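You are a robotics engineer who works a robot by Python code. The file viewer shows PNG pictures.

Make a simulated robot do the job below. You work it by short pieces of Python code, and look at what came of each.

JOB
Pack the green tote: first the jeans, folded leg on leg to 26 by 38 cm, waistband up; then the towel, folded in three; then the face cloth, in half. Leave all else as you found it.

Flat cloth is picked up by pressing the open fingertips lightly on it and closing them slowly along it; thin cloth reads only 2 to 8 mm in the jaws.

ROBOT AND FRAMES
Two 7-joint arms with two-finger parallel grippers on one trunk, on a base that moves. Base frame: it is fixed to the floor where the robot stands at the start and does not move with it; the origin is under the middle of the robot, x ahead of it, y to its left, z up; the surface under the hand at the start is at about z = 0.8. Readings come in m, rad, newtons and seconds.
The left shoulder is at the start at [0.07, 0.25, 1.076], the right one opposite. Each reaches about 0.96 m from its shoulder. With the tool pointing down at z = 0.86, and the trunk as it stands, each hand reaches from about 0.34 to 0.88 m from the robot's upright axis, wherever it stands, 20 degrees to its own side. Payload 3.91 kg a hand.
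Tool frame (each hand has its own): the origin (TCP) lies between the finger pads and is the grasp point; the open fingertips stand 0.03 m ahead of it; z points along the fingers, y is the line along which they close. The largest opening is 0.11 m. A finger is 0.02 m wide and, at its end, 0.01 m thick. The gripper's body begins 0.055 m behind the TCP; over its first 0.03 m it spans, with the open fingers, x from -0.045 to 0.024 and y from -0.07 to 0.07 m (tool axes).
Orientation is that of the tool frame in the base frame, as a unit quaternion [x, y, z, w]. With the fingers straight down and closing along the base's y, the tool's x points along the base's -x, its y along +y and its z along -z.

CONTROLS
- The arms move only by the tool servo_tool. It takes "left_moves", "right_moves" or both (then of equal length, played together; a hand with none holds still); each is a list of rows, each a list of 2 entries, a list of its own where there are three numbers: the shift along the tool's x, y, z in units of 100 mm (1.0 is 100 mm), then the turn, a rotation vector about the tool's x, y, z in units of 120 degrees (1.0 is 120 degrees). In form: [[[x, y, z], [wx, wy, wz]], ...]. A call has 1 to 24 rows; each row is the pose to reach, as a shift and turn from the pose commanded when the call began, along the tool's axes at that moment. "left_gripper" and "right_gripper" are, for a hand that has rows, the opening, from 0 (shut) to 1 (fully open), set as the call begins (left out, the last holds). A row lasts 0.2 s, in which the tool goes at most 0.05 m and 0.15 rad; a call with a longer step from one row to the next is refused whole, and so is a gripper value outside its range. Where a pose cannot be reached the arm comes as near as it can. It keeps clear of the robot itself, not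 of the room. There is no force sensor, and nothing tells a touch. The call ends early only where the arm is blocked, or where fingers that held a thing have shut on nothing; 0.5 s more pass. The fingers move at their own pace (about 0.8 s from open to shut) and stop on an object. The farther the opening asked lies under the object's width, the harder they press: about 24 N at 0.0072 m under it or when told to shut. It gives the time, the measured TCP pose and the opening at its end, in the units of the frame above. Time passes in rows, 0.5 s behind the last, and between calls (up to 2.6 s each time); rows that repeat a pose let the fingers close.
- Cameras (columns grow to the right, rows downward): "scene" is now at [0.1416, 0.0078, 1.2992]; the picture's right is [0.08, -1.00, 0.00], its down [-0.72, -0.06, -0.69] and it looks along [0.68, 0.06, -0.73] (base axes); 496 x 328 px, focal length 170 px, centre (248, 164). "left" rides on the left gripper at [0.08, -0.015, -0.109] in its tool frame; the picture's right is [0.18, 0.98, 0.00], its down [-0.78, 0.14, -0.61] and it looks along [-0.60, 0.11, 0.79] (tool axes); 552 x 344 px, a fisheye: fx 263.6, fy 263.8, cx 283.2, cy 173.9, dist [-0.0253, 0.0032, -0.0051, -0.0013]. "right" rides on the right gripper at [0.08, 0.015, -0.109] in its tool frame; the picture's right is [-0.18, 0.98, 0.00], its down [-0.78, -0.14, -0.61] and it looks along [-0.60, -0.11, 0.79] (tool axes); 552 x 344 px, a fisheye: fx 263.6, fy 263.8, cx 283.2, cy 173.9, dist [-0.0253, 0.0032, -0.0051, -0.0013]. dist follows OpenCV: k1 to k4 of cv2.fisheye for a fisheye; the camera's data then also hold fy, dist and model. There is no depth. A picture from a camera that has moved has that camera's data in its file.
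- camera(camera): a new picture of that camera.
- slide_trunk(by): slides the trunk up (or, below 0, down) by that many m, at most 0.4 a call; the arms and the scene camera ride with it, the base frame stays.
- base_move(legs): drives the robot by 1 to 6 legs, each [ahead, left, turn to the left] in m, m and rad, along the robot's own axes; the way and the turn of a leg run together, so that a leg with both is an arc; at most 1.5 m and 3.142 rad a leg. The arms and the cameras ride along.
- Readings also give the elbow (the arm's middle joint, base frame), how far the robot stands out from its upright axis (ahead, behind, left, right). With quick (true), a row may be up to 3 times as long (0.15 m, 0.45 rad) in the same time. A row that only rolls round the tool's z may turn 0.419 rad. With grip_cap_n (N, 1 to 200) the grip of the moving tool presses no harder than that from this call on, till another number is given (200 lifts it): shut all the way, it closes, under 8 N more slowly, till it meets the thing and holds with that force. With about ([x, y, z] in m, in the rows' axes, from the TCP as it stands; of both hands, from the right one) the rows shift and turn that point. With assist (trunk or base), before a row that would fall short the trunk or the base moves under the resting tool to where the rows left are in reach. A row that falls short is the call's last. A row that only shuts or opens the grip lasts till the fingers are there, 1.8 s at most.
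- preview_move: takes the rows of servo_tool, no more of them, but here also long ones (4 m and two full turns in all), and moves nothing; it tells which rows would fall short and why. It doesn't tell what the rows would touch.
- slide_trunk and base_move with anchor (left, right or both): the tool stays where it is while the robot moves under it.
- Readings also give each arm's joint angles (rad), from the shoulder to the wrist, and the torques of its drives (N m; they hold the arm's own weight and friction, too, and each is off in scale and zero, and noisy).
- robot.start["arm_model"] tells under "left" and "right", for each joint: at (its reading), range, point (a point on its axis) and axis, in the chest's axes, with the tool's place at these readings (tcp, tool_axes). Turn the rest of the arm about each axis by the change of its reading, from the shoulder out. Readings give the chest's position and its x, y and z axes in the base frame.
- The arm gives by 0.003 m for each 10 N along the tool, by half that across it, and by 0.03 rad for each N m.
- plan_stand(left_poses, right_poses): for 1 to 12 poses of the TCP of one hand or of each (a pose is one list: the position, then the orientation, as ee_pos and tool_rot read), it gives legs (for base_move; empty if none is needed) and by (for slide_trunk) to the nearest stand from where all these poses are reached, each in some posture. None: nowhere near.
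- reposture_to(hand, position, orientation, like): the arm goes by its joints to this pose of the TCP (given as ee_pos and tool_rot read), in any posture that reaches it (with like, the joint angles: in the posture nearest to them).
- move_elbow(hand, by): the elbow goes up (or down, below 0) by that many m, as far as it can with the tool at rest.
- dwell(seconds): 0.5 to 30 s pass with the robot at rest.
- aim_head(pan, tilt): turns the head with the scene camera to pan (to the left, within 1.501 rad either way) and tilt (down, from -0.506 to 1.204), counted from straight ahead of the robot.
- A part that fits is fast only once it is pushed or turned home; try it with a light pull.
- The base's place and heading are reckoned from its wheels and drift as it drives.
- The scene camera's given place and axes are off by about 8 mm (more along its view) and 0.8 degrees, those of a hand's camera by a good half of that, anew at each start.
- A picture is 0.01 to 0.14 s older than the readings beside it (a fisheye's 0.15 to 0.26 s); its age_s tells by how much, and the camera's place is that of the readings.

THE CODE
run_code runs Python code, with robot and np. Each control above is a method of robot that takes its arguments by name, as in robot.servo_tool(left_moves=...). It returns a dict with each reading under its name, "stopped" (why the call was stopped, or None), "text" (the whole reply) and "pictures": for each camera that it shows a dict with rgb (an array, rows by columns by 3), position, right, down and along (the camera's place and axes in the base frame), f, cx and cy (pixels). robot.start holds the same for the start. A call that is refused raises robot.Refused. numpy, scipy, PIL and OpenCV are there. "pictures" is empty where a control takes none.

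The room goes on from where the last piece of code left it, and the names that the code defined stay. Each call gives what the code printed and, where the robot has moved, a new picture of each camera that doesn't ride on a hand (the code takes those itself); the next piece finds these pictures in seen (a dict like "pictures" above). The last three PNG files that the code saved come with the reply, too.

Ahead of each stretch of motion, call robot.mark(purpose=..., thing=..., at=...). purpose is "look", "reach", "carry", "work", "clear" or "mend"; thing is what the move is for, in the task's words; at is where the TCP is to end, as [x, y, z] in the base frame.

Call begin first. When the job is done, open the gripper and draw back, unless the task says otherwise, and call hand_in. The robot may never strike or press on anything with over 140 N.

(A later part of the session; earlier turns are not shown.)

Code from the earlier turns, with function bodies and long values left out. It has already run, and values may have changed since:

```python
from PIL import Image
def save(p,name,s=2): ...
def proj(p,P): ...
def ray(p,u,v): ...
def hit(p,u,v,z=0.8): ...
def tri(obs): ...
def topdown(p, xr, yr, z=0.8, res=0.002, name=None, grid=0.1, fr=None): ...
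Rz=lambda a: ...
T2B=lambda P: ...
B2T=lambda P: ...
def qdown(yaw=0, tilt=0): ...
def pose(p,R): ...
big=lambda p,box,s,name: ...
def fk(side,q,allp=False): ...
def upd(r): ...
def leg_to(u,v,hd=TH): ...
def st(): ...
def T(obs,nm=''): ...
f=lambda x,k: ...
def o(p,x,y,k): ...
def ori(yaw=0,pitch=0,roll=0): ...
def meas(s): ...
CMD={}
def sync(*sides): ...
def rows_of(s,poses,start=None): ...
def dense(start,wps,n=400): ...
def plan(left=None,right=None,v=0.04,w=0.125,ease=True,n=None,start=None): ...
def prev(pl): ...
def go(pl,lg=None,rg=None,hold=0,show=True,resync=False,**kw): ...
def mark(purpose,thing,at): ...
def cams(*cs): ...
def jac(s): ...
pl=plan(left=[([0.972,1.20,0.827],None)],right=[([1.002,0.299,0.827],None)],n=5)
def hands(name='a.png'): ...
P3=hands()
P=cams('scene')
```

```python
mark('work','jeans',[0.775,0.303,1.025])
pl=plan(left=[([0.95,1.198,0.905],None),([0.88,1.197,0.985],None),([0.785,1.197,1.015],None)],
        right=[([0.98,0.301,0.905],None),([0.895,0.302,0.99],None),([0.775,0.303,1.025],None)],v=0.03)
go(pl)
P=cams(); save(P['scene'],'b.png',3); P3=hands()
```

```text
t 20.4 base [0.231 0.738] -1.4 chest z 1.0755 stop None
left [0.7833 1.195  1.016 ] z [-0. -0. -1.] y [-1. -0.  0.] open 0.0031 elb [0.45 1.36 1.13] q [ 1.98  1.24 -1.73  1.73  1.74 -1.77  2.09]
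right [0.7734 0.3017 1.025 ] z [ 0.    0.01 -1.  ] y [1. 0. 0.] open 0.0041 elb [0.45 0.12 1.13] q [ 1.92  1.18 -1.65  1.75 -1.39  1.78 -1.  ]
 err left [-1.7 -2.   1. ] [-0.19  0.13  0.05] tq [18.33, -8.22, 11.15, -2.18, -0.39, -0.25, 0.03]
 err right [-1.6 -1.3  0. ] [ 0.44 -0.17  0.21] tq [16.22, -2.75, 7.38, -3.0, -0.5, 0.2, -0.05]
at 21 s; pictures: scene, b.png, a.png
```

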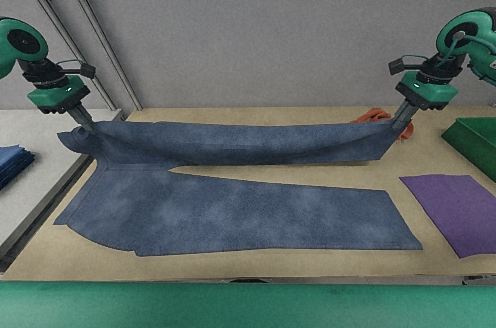

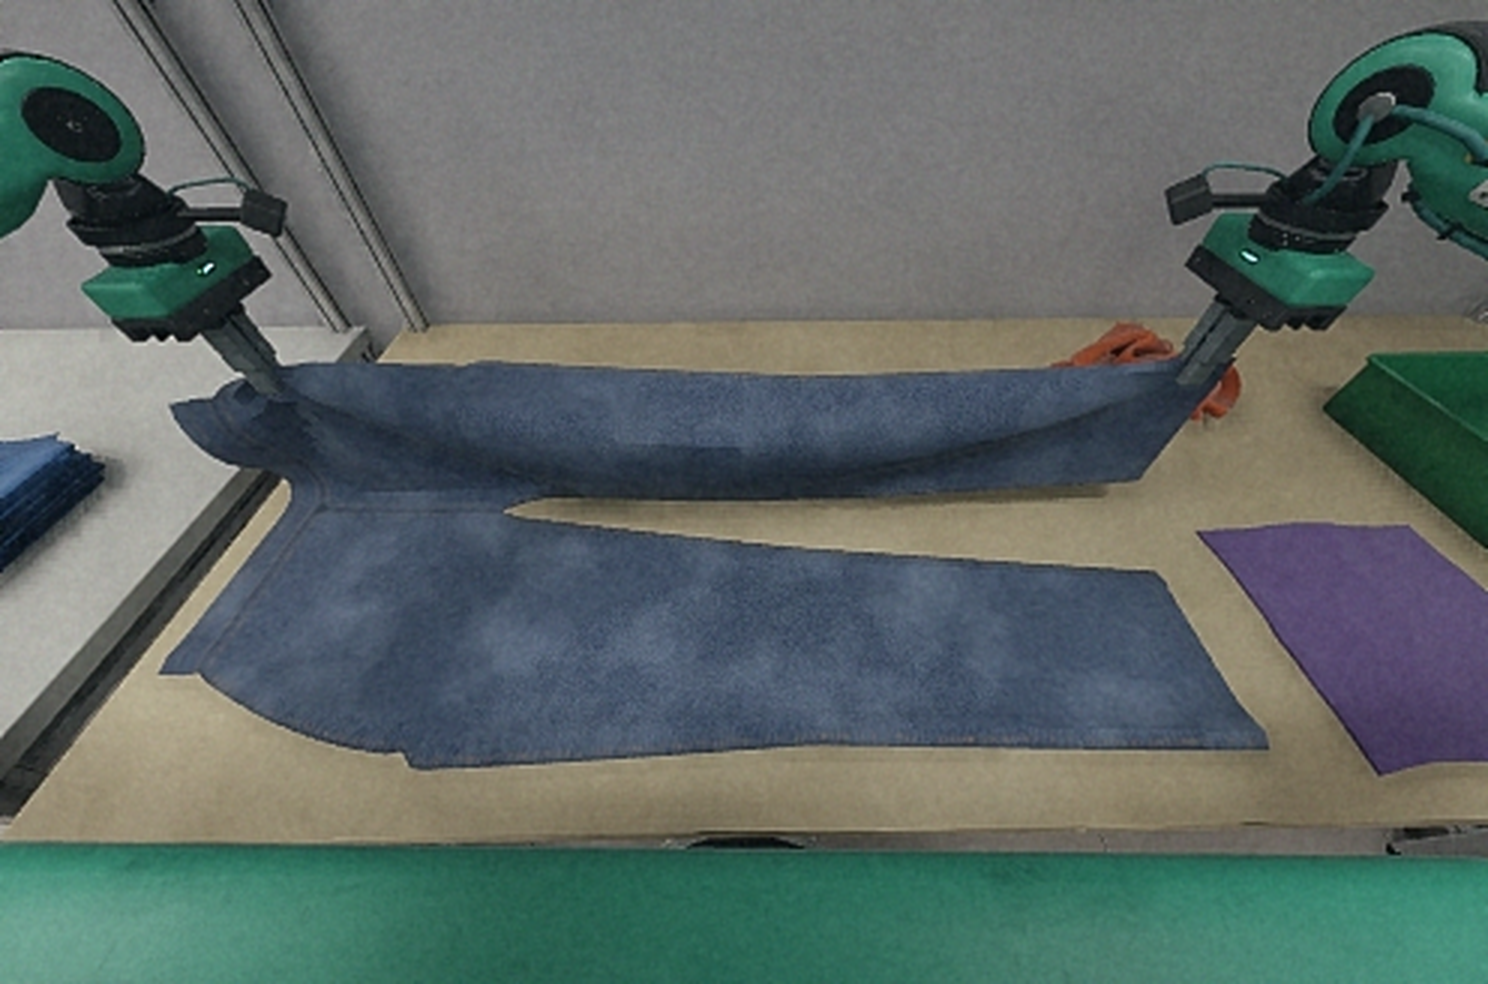

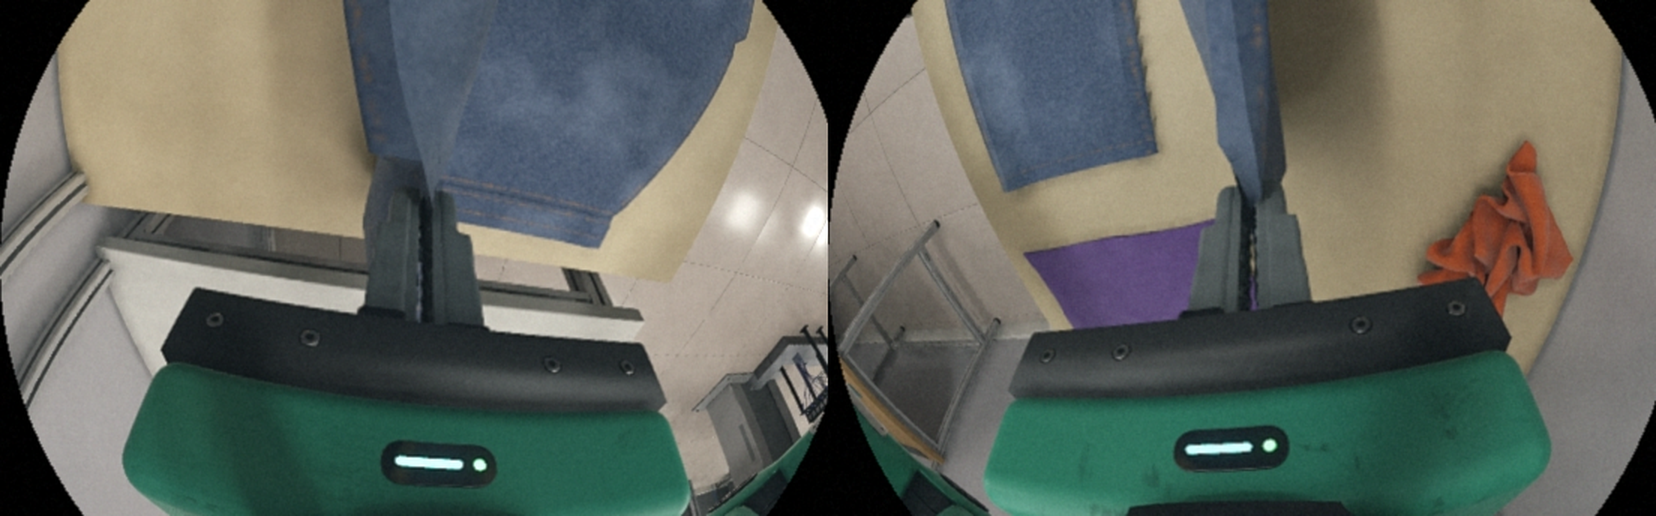

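```python
def tip(p,R): return (np.array(p,float)-0.03*R[:,2],R)
mark('work','jeans',[0.52,0.303,0.85])
upd(robot.slide_trunk(by=0.2,anchor='both')); st(); sync()
pl=plan(left=[tip([0.70,1.196,0.96],ori(90,15)),tip([0.628,1.198,0.895],ori(90,30)),tip([0.598,1.2,0.83],ori(90,42))],
        right=[tip([0.675,0.303,0.962],ori(-90,15)),tip([0.585,0.303,0.895],ori(-90,30)),tip([0.537,0.303,0.83],ori(-90,42))],v=0.03)
r=prev(pl)
```

```text
t 24.7 base [0.231 0.738] -1.4 chest z 1.2732 stop None
left [0.7835 1.1941 1.0149] z [-0. -0. -1.] y [-1.  0.  0.] open 0.0031 elb [0.46 1.36 1.29] q [ 1.72  1.25 -1.93  1.77  1.57 -1.35  2.1 ]
right [0.773  0.3018 1.0245] z [ 0.  0. -1.] y [1.   0.01 0.  ] open 0.0041 elb [0.45 0.12 1.28] q [ 1.66  1.21 -1.83  1.81 -1.58  1.38 -1.  ]
every row is in reach
at 25 s; pictures: scene
```

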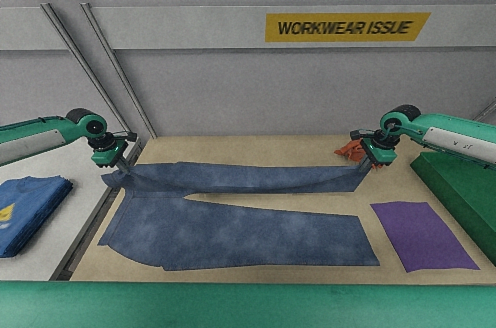

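```python
go(pl)
P=cams(); save(P['scene'],'b.png',3); P3=hands()
topdown(P['scene'],(0.40,0.95),(0.15,1.40),fr=T2B,res=0.001,name='c.png',grid=0.05,z=0.81);
```

```text
t 33.0 base [0.231 0.738] -1.4 chest z 1.276 stop None
left [0.5765 1.2006 0.8545] z [ 0.67 -0.   -0.74] y [-0.74 -0.   -0.67] open 0.0031 elb [0.08 1.23 1.05] q [-0.84  0.6   0.41  2.22  0.61 -0.74  1.72]
right [0.5148 0.3037 0.8547] z [ 0.66 -0.01 -0.75] y [ 0.75 -0.    0.66] open 0.0041 elb [0.02 0.31 1.05] q [-0.93  0.46  0.41  2.32 -2.58  0.75 -1.53]
 err left [-1.4  0.6  2.2] [-0.2  -0.22 -0.07] tq [-2.99, 9.62, 8.85, 8.21, -0.84, 0.45, -0.08]
 err right [-2.1  0.7  2.4] [-0.41  0.34 -0.47] tq [-5.76, 8.05, 5.38, 4.8, -0.94, -0.62, -0.01]
at 34 s; pictures: scene, b.png, a.png, c.png
```

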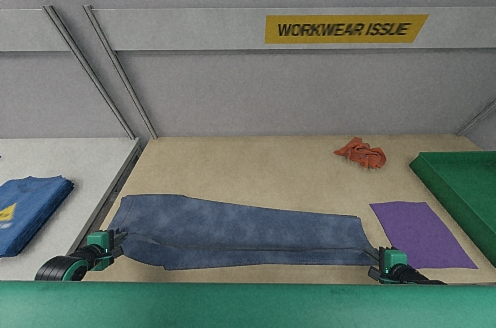

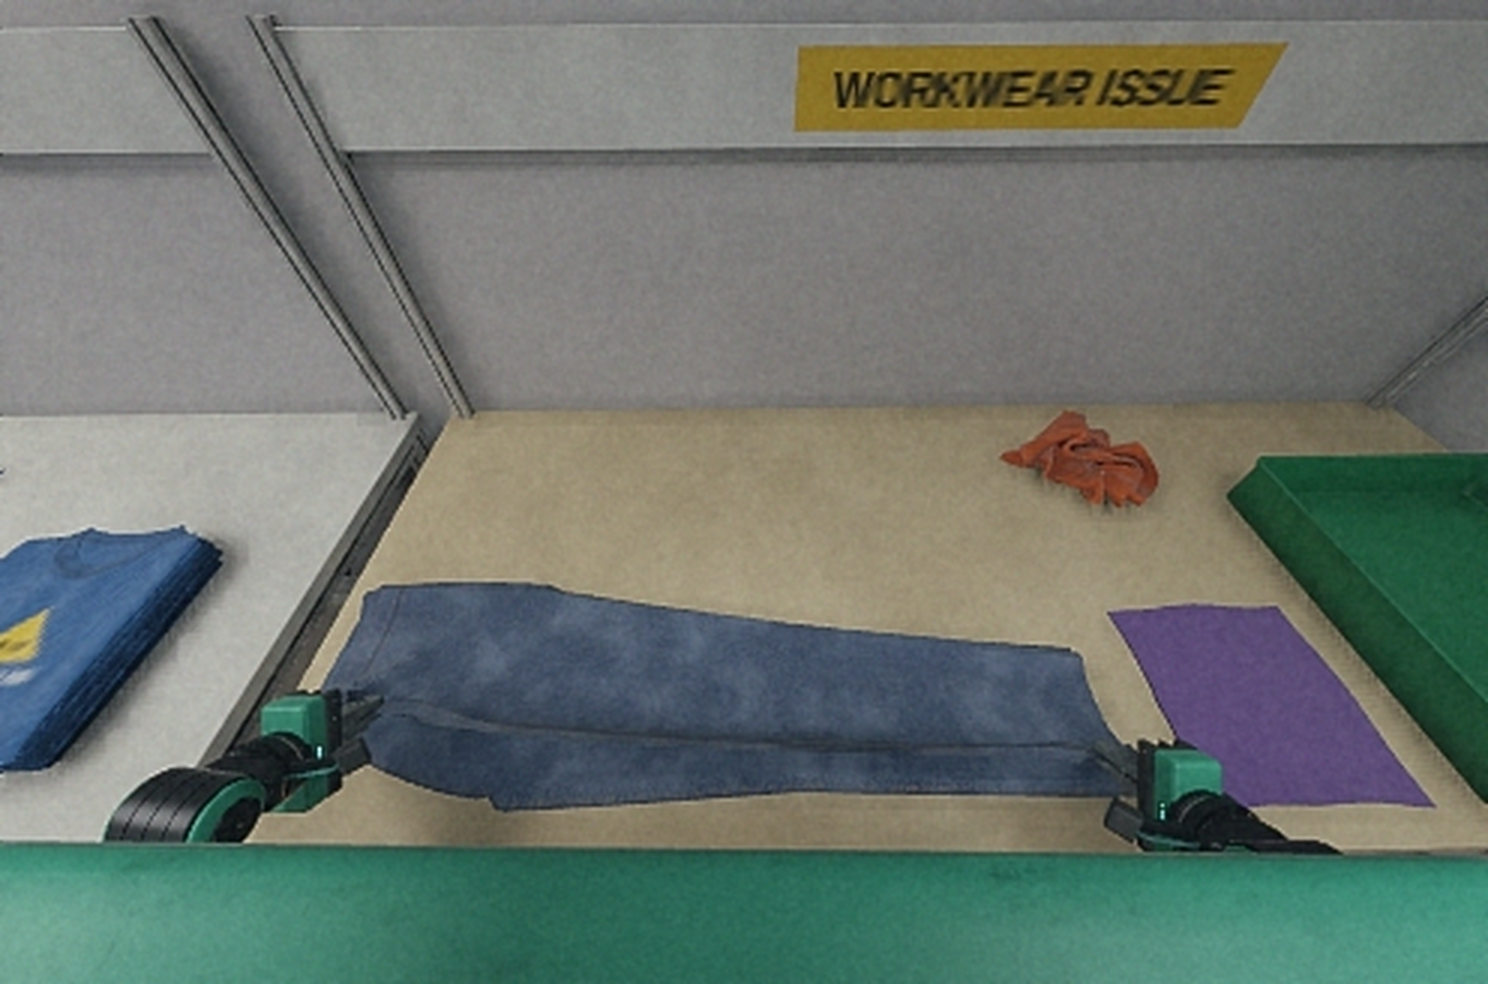

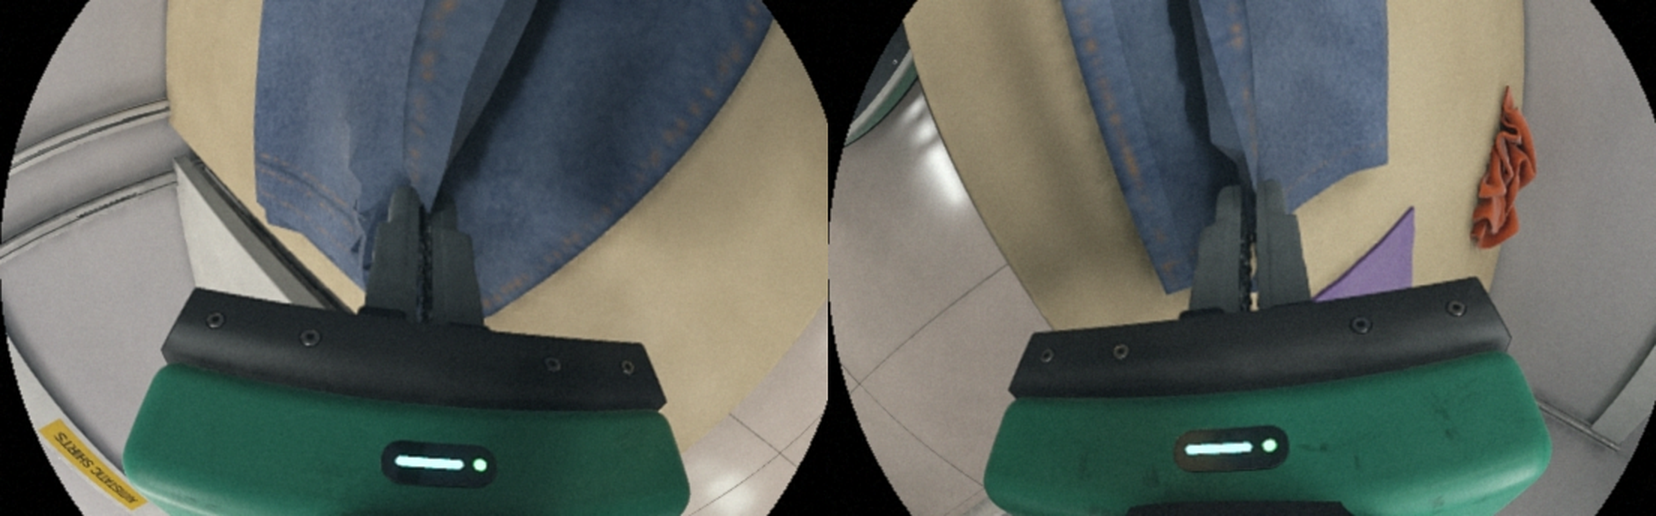

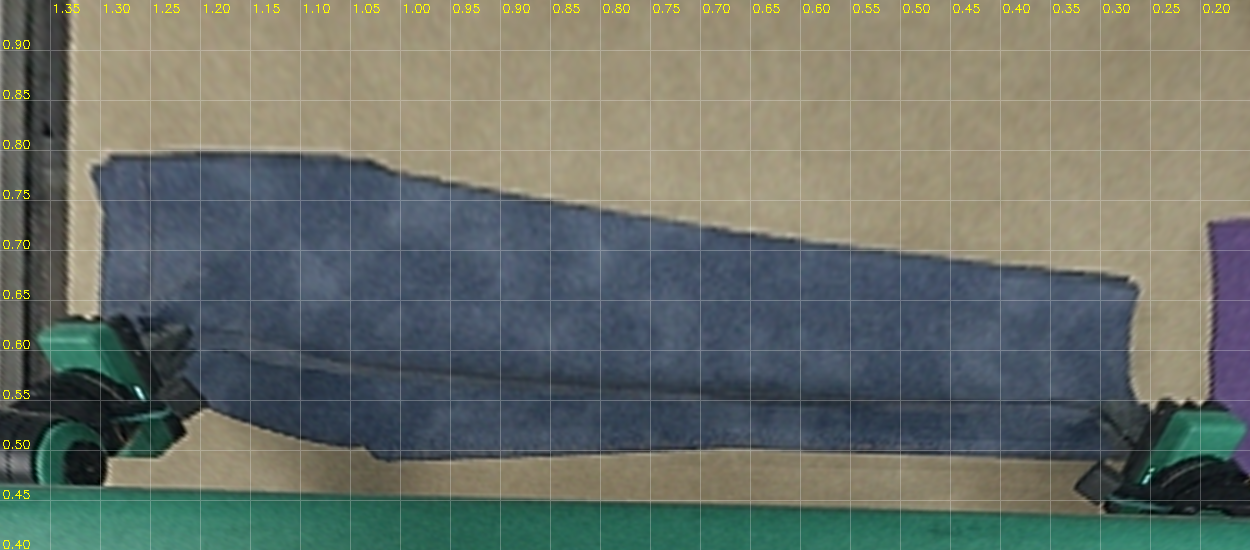

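```python
mark('work','jeans',[0.508,0.303,0.848])
pl=plan(left=[tip([0.582,1.2,0.828],ori(90,48))],right=[tip([0.53,0.303,0.828],ori(-90,46))],n=2)
prev(pl); go(pl,show=False)
mark('clear','jeans',[0.49,0.30,0.93])
pl=plan(left=[tip([0.572,1.2,0.835],ori(90,48)),tip([0.535,1.2,0.865],ori(90,40)),tip([0.52,1.2,0.92],ori(90,25))],
        right=[tip([0.522,0.303,0.835],ori(-90,46)),tip([0.495,0.30,0.865],ori(-90,36)),tip([0.49,0.29,0.92],ori(-90,22))],v=0.025)
pl={s:[CMD[s]]*2+p for s,p in pl.items()}
r=prev(pl)
if 'every row' in r['text']:
    go(pl,lg=0.035,rg=0.035)
P=cams(); save(P['scene'],'b.png',3); P3=hands()
topdown(P['scene'],(0.40,0.95),(0.15,1.40),fr=T2B,res=0.001,name='c.png',grid=0.05,z=0.81);
```

```text
every row is in reach
right hand would fall short: row 7, 8 (row 7: joint 4 at its end (1 is at the shoulder); short by 0.011 m and 0.035 rad; the last pose is in reach with the trunk moved by 0.05 m; with assist the robot looks for a place from which the rows are in reach)
at 35 s; pictures: scene, b.png, a.png, c.png
```

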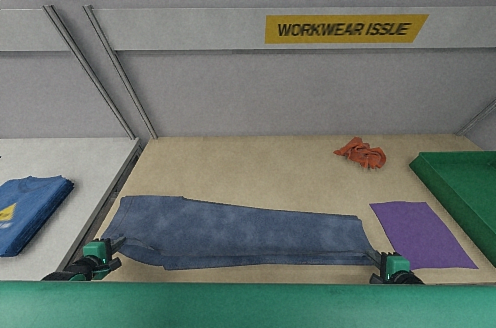

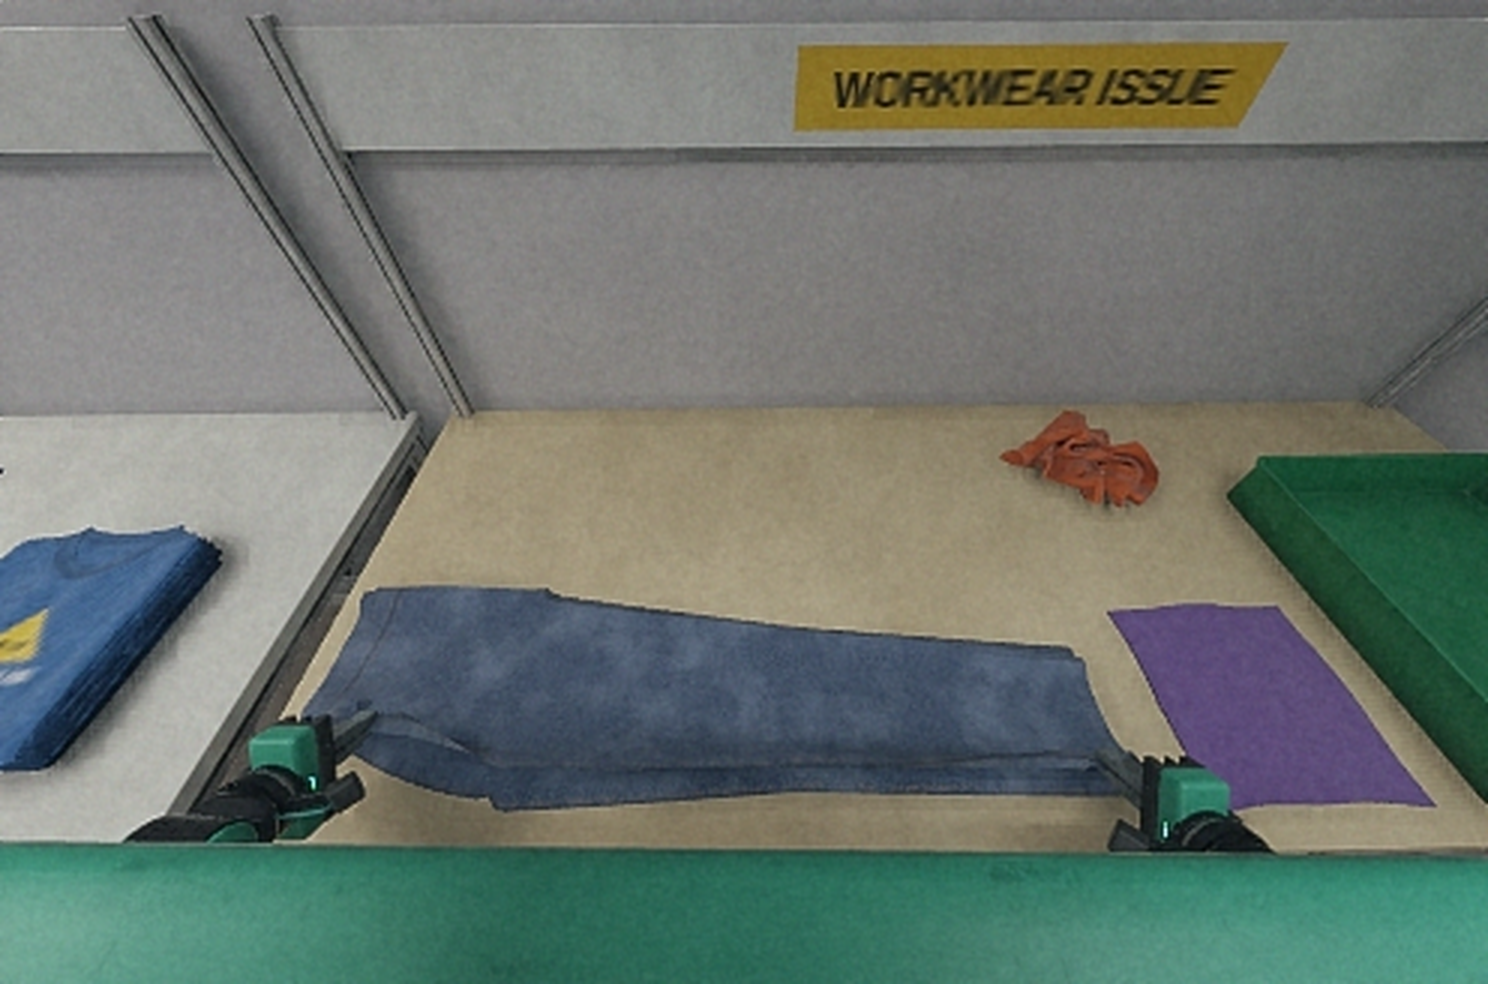

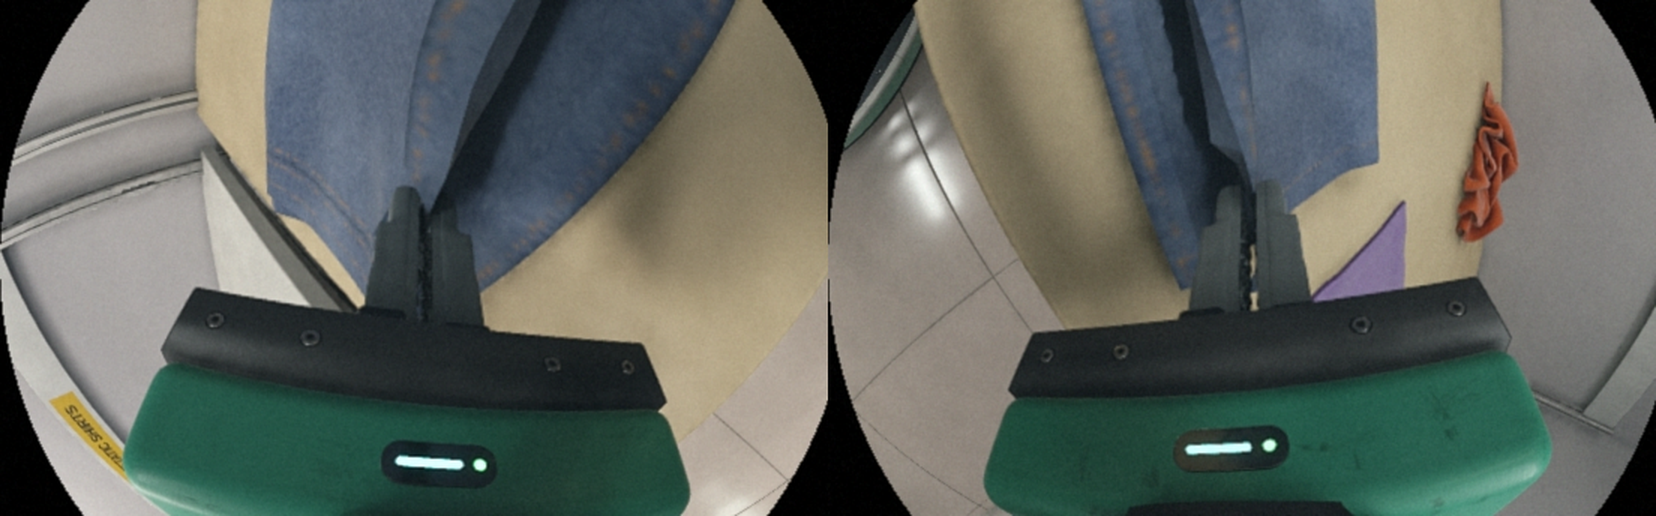

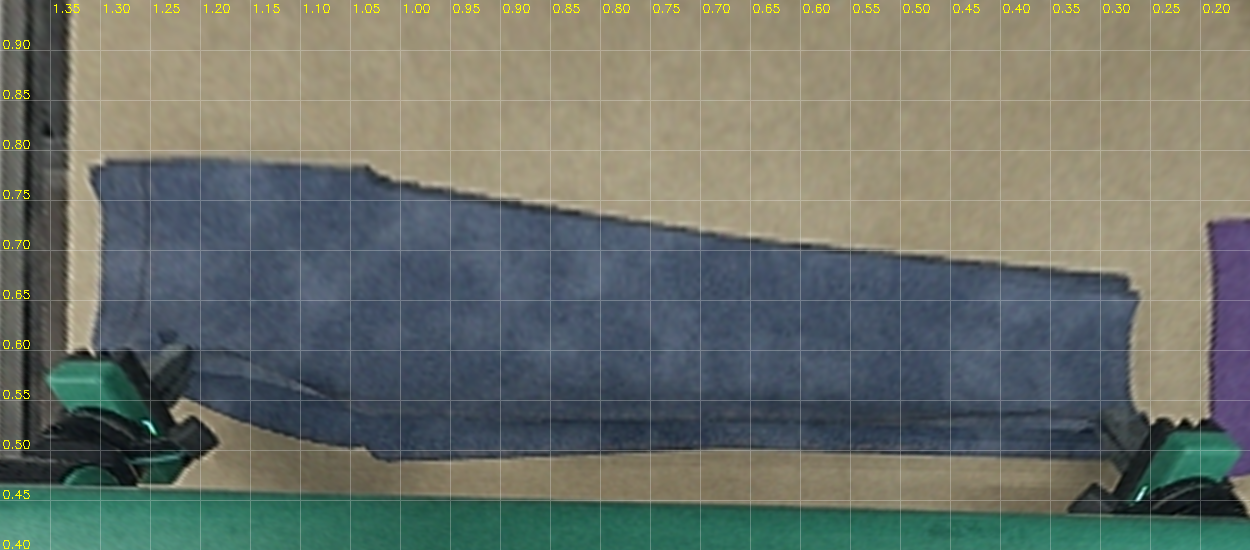

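```python
mark('clear','jeans',[0.51,0.27,0.94])
pl=plan(left=[tip([0.574,1.2,0.835],ori(90,46)),tip([0.545,1.2,0.865],ori(90,36)),tip([0.54,1.2,0.92],ori(90,15))],
        right=[tip([0.528,0.303,0.835],ori(-90,43)),tip([0.508,0.295,0.865],ori(-90,30)),tip([0.51,0.27,0.92],ori(-90,10))],v=0.025)
pl={s:[CMD[s]]*2+p for s,p in pl.items()}
r=prev(pl)
if 'every row' in r['text']:
    go(pl,lg=0.035,rg=0.035)
P=cams(); save(P['scene'],'b.png',3); P3=hands()
topdown(P['scene'],(0.40,0.95),(0.15,1.40),fr=T2B,res=0.001,name='c.png',grid=0.05,z=0.81);
```

```text
every row is in reach
t 38.3 base [0.231 0.738] -1.4 chest z 1.2758 stop None
left [0.5332 1.201  0.95  ] z [ 0.26 -0.   -0.96] y [-0.96 -0.01 -0.26] open 0.035 elb [0.13 1.28 1.07] q [-0.81  0.78  0.66  2.42  0.93 -1.5   1.84]
right [0.5053 0.2702 0.9506] z [ 0.18 -0.   -0.98] y [ 0.98 -0.01  0.18] open 0.035 elb [0.12 0.2  1.06] q [-0.76  0.77  0.64  2.42 -2.19  1.64 -1.34]
 err left [1. 1. 1.] [-0.17 -0.21  0.34] tq [-1.91, 10.14, 6.95, 8.17, -0.19, 0.26, -0.01]
 err right [0.6 0.2 1.1] [-0.16 -0.09 -0.46] tq [-1.12, 12.55, 4.42, 4.03, -0.19, -0.39, 0.02]
at 38 s; pictures: scene, b.png, a.png, c.png
```

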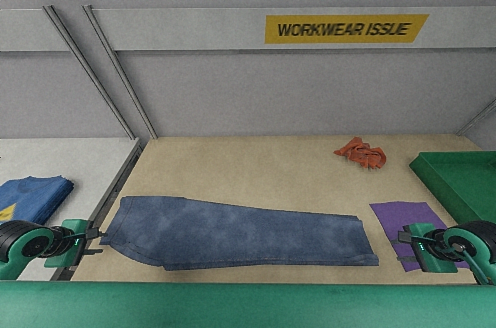

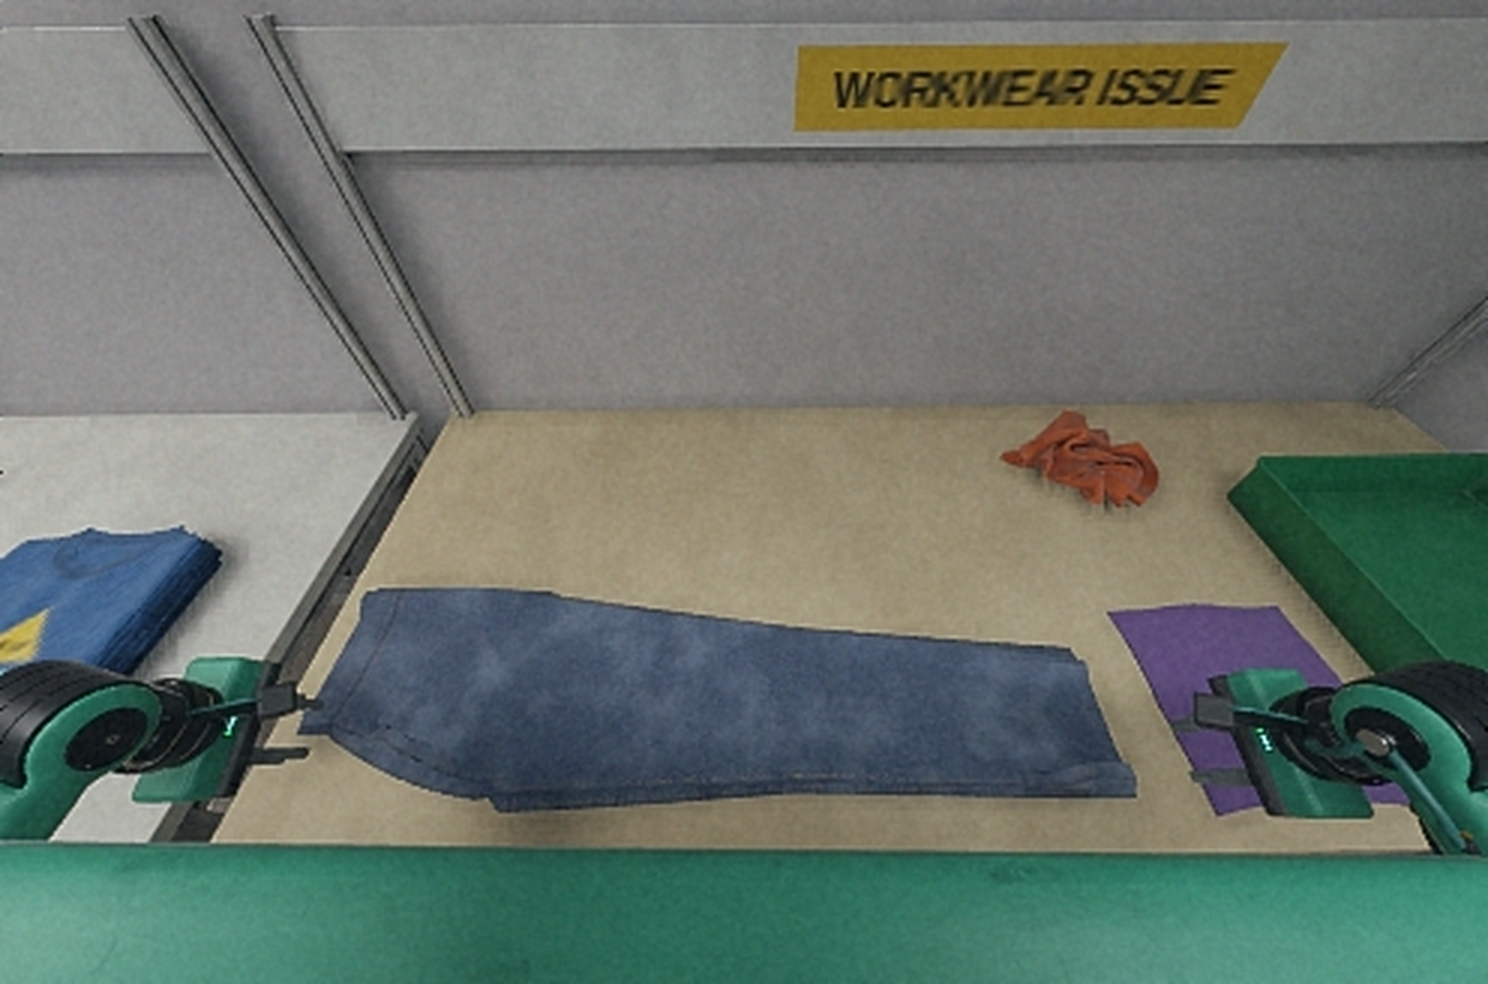

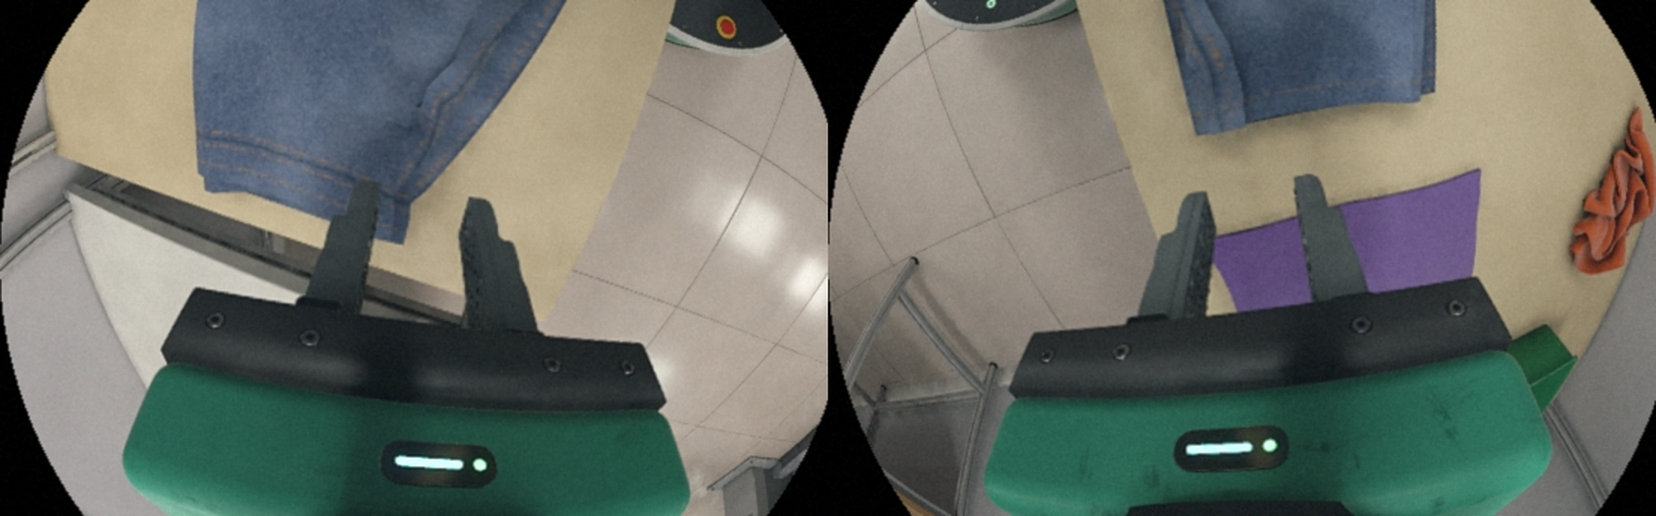

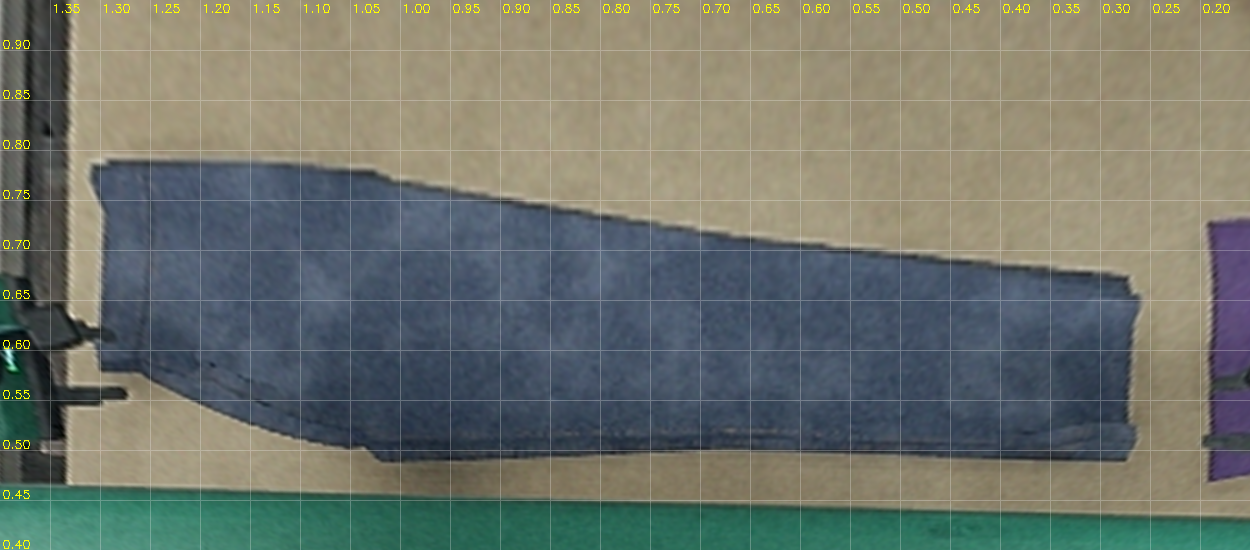

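```python
mark('reach','jeans',[0.577,0.283,0.885])
pl=plan(left=[tip([0.63,1.255,0.92],ori(40,4,-6)),tip([0.685,1.28,0.875],ori(0,0,-10))],
        right=[tip([0.555,0.275,0.91],ori(-40,3,6)),tip([0.577,0.283,0.86],ori(0,0,10))],v=0.04,w=0.14)
r=prev(pl)
# preview the folds from here, too
pf={'right':[tip([0.577,0.283,0.86],ori(0,0,10)),tip([0.577,0.31,0.80],ori(0,0,10)),tip([0.577,0.40,0.935],ori(0,0,10)),tip([0.577,0.558,1.02],ori(0,0,-5)),tip([0.577,0.72,0.94],ori(0,0,-30)),tip([0.577,0.805,0.84],ori(0,0,-50))]}
prev(pf)
pf={'left':[tip([0.685,1.28,0.875],ori(0,0,-10)),tip([0.685,1.255,0.80],ori(0,0,-10)),tip([0.685,1.14,0.98],ori(0,0,-10)),tip([0.685,0.935,1.09],ori(0,0,5)),tip([0.685,0.73,0.99],ori(0,0,30)),tip([0.685,0.62,0.85],ori(0,0,45))]}
prev(pf);
```

```text
every row is in reach
every row is in reach
left hand would fall short: row 6 (row 6: the arm would meet the robot's body; short by 0.012 m and 0.017 rad; the last pose is in reach with the trunk moved by -0.05 m; with assist the robot looks for a place from which the rows are in reach)
at 38 s; pictures: scene
```

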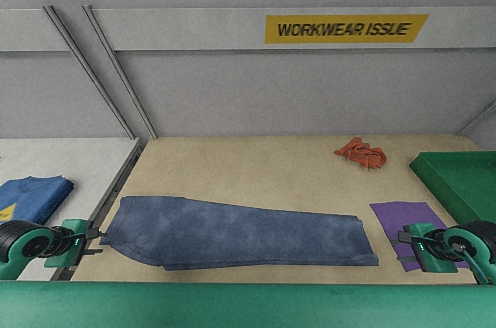

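```python
go(pl,lg=0.06,rg=0.055,resync=True)
P=cams(); save(P['scene'],'b.png',2); P3=hands()
a=topdown(P['left'],(0.5,0.85),(1.1,1.42),fr=T2B,res=0.0007,grid=0.05,z=0.808)
b=topdown(P['right'],(0.42,0.77),(0.15,0.47),fr=T2B,res=0.0007,grid=0.05,z=0.808)
Image.fromarray(np.hstack([a[:499],b[:499]])).save('c.png')
```

```text
t 42.2 base [0.231 0.738] -1.4 chest z 1.275 stop None
left [0.6846 1.2867 0.9053] z [ 0.   -0.17 -0.99] y [-0.01  0.99 -0.17] open 0.0598 elb [0.39 1.38 1.32] q [-0.84  1.78  0.2   1.73  1.84 -0.87  0.14]
right [0.5769 0.2777 0.8907] z [-0.    0.17 -0.99] y [0.01 0.99 0.17] open 0.0551 elb [0.24 0.11 1.16] q [-0.58  1.25  0.19  2.11 -1.86  1.3  -2.73]
 err left [-0.4  1.4  0.8] [0.1  0.03 0.35] tq [11.9, 15.64, 9.22, 0.25, 0.33, 0.03, -0.01]
 err right [-0.1 -0.1  1.2] [-0.37  0.22 -0.44] tq [5.32, 17.18, 6.01, 3.4, -0.02, -0.12, 0.05]
at 42 s; pictures: scene, b.png, a.png, c.png
```

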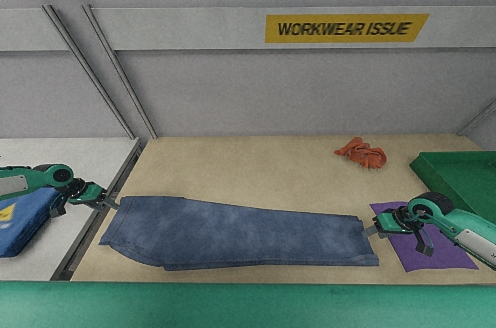

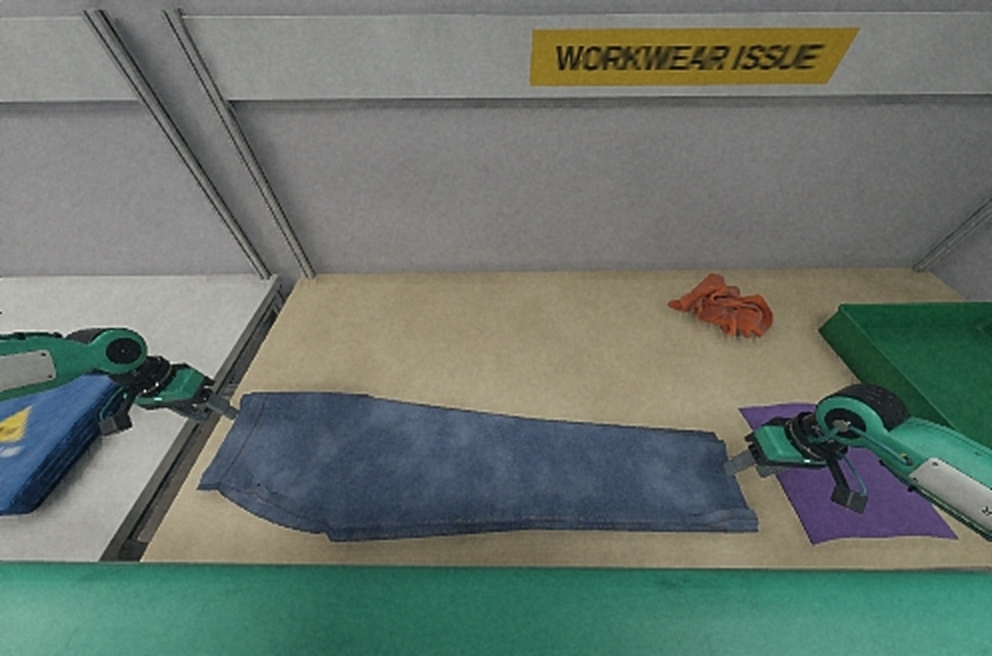

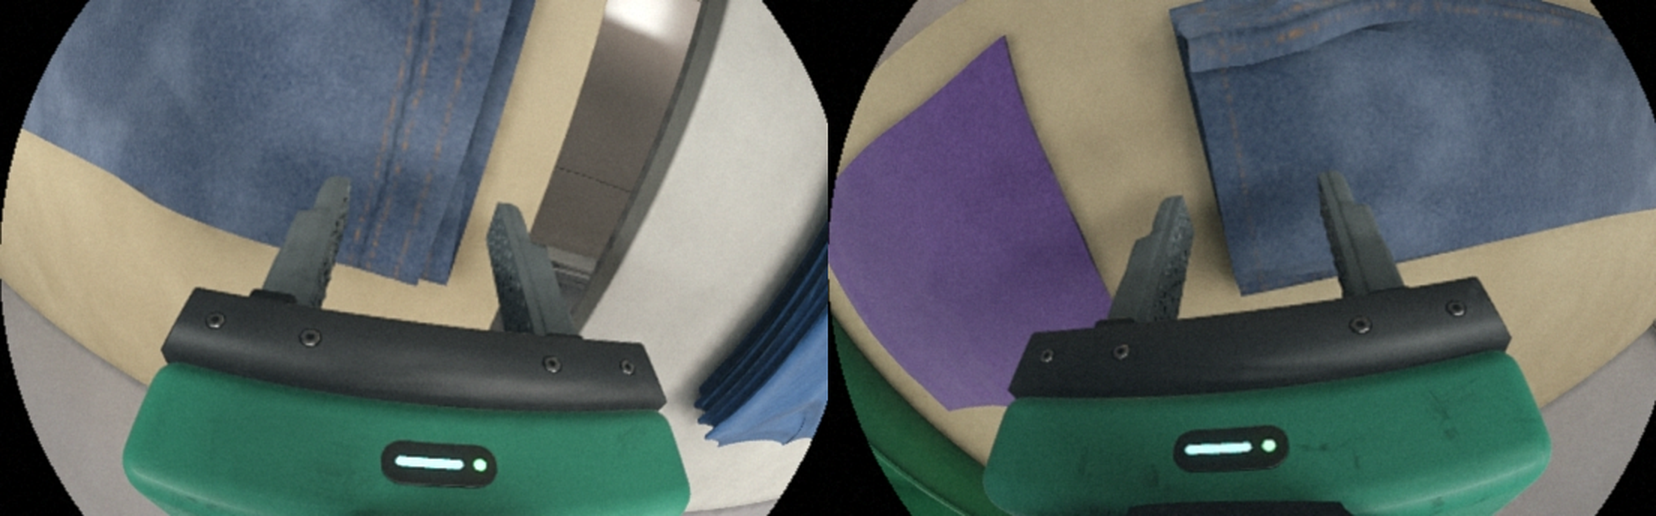

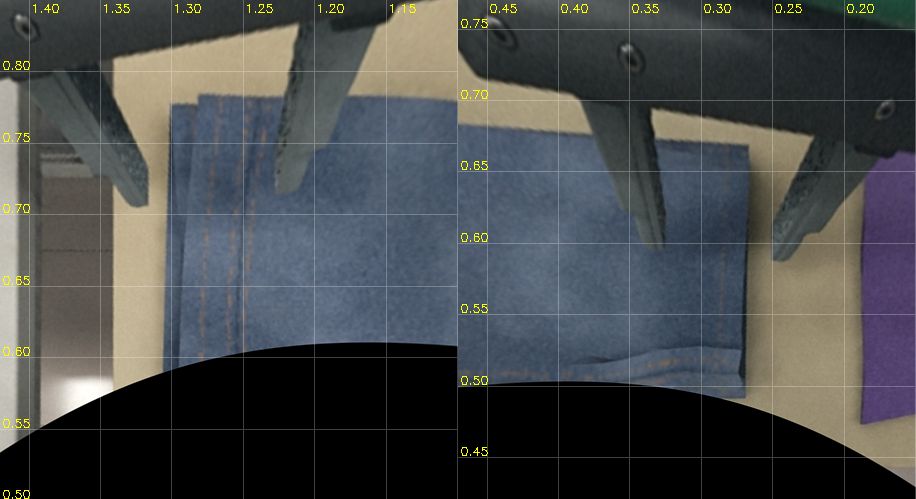

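```python
mark('reach','jeans',[0.58,0.284,0.833])
pl=plan(right=[tip([0.58,0.287,0.83],ori(0,0,10)),tip([0.58,0.288,0.8025],ori(0,0,10))],v=0.02)
go(pl)
Pa=cams('right')['right']
mark('work','jeans',[0.58,0.306,0.828])
pl=plan(right=[tip([0.58,0.311,0.7985],ori(0,0,10))],n=4,ease=False)
go(pl,rg=0,hold=1,grip_cap_n=40)
Pb=cams('right')['right']
Image.fromarray(np.hstack([Pa['rgb'],Pb['rgb']])).resize((1656,516),Image.LANCZOS).save('a.png')
```

```text
t 43.5 base [0.231 0.738] -1.4 chest z 1.2759 stop None
left [0.6844 1.2872 0.9046] z [ 0.   -0.17 -0.99] y [-0.01  0.99 -0.17] open 0.0598 elb [0.4  1.38 1.32] q [-0.85  1.78  0.21  1.72  1.85 -0.87  0.13]
right [0.5805 0.2834 0.8358] z [ 0.    0.16 -0.99] y [-0.    0.99  0.16] open 0.0547 elb [0.25 0.12 1.13] q [-0.42  1.18 -0.05  2.02 -1.96  1.24 -2.76]
 err right [0.5 0.6 3.8] [-0.55 -0.09  0.12] tq [3.73, 15.5, 3.03, 2.54, -0.06, -0.7, 0.0]
t 44.8 base [0.231 0.738] -1.4 chest z 1.2757 stop None
left [0.6847 1.2869 0.905 ] z [ 0.   -0.17 -0.99] y [-0.01  0.99 -0.17] open 0.0598 elb [0.4  1.38 1.32] q [-0.85  1.78  0.21  1.72  1.85 -0.87  0.13]
right [0.5816 0.3055 0.8342] z [ 0.    0.17 -0.98] y [-0.    0.98  0.17] open 0.0078 elb [0.25 0.12 1.12] q [-0.36  1.15 -0.11  2.05 -2.    1.26 -2.71]
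 err right [ 1.6 -0.3  6.2] [ 0.06 -0.22  0.09] tq [0.41, 13.47, 1.04, 2.31, 0.3, -0.35, -0.05]
at 45 s; pictures: scene, a.png
```

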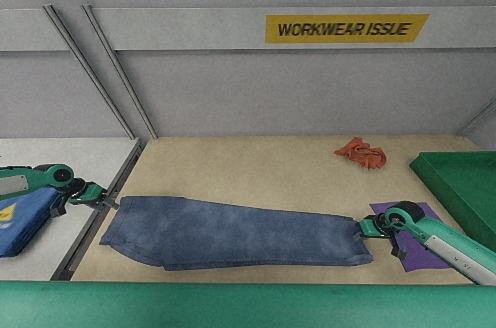

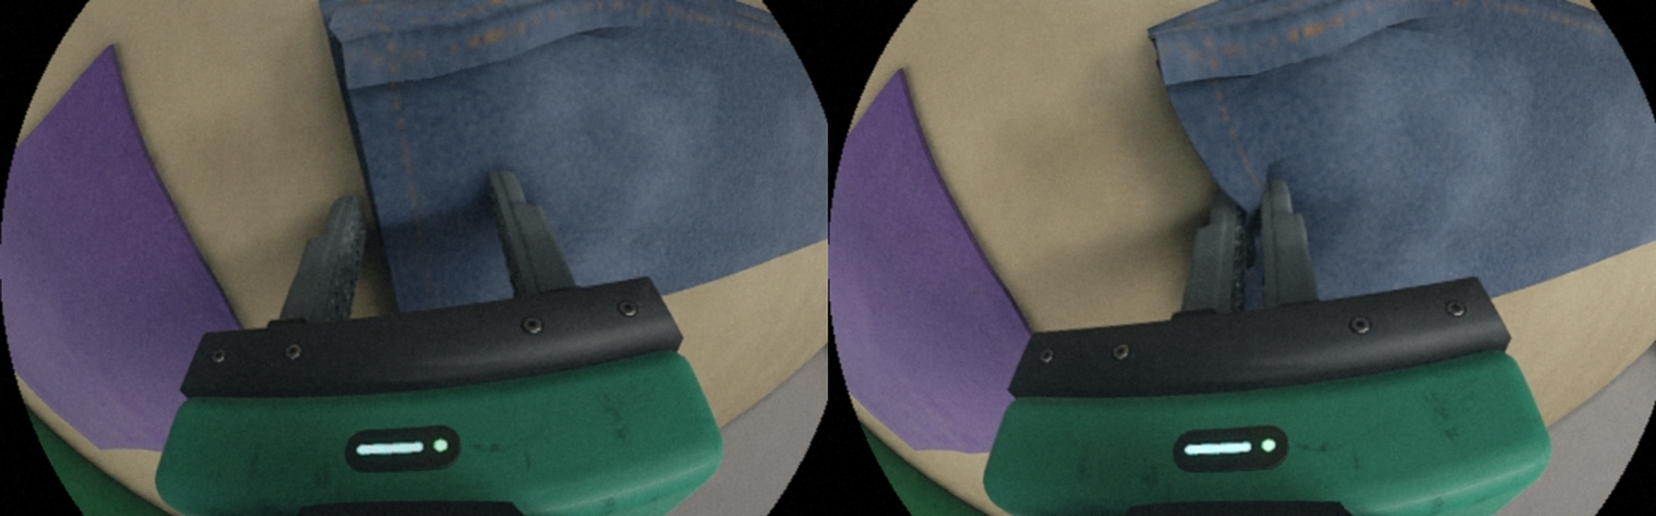

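```python
mark('work','jeans',[0.58,0.825,0.86])
pl=plan(right=[tip([0.58,0.345,0.87],ori(0,0,12)),tip([0.58,0.43,0.96],ori(0,0,10)),tip([0.58,0.56,1.012],ori(0,0,-5)),tip([0.58,0.70,0.955],ori(0,0,-27)),tip([0.58,0.775,0.885],ori(0,0,-40)),tip([0.58,0.803,0.845],ori(0,0,-46))],v=0.035)
r=prev(pl)
if 'every row' in r['text']: go(pl)
P=cams(); save(P['scene'],'b.png',3); P3=hands()
topdown(P['scene'],(0.40,0.95),(0.15,1.40),fr=T2B,res=0.001,name='c.png',grid=0.05,z=0.82);
```

```text
every row is in reach
t 49.6 base [0.231 0.738] -1.4 chest z 1.2758 stop None
left [0.6857 1.2868 0.905 ] z [ 0.   -0.17 -0.99] y [-0.01  0.99 -0.17] open 0.0598 elb [0.39 1.38 1.32] q [-0.83  1.78  0.2   1.74  1.83 -0.88  0.14]
right [0.5798 0.8252 0.8677] z [-0.   -0.72 -0.7 ] y [-0.    0.7  -0.72] open 0.0037 elb [0.66 0.64 1.18] q [ 1.32 -0.37 -2.12  1.42 -1.53  1.86 -1.29]
 err right [-0.2  0.6  1.9] [ 0.17  0.25 -0.12] tq [17.75, -1.92, 6.67, 0.45, 0.08, 0.58, 0.01]
at 50 s; pictures: scene, b.png, a.png, c.png
```

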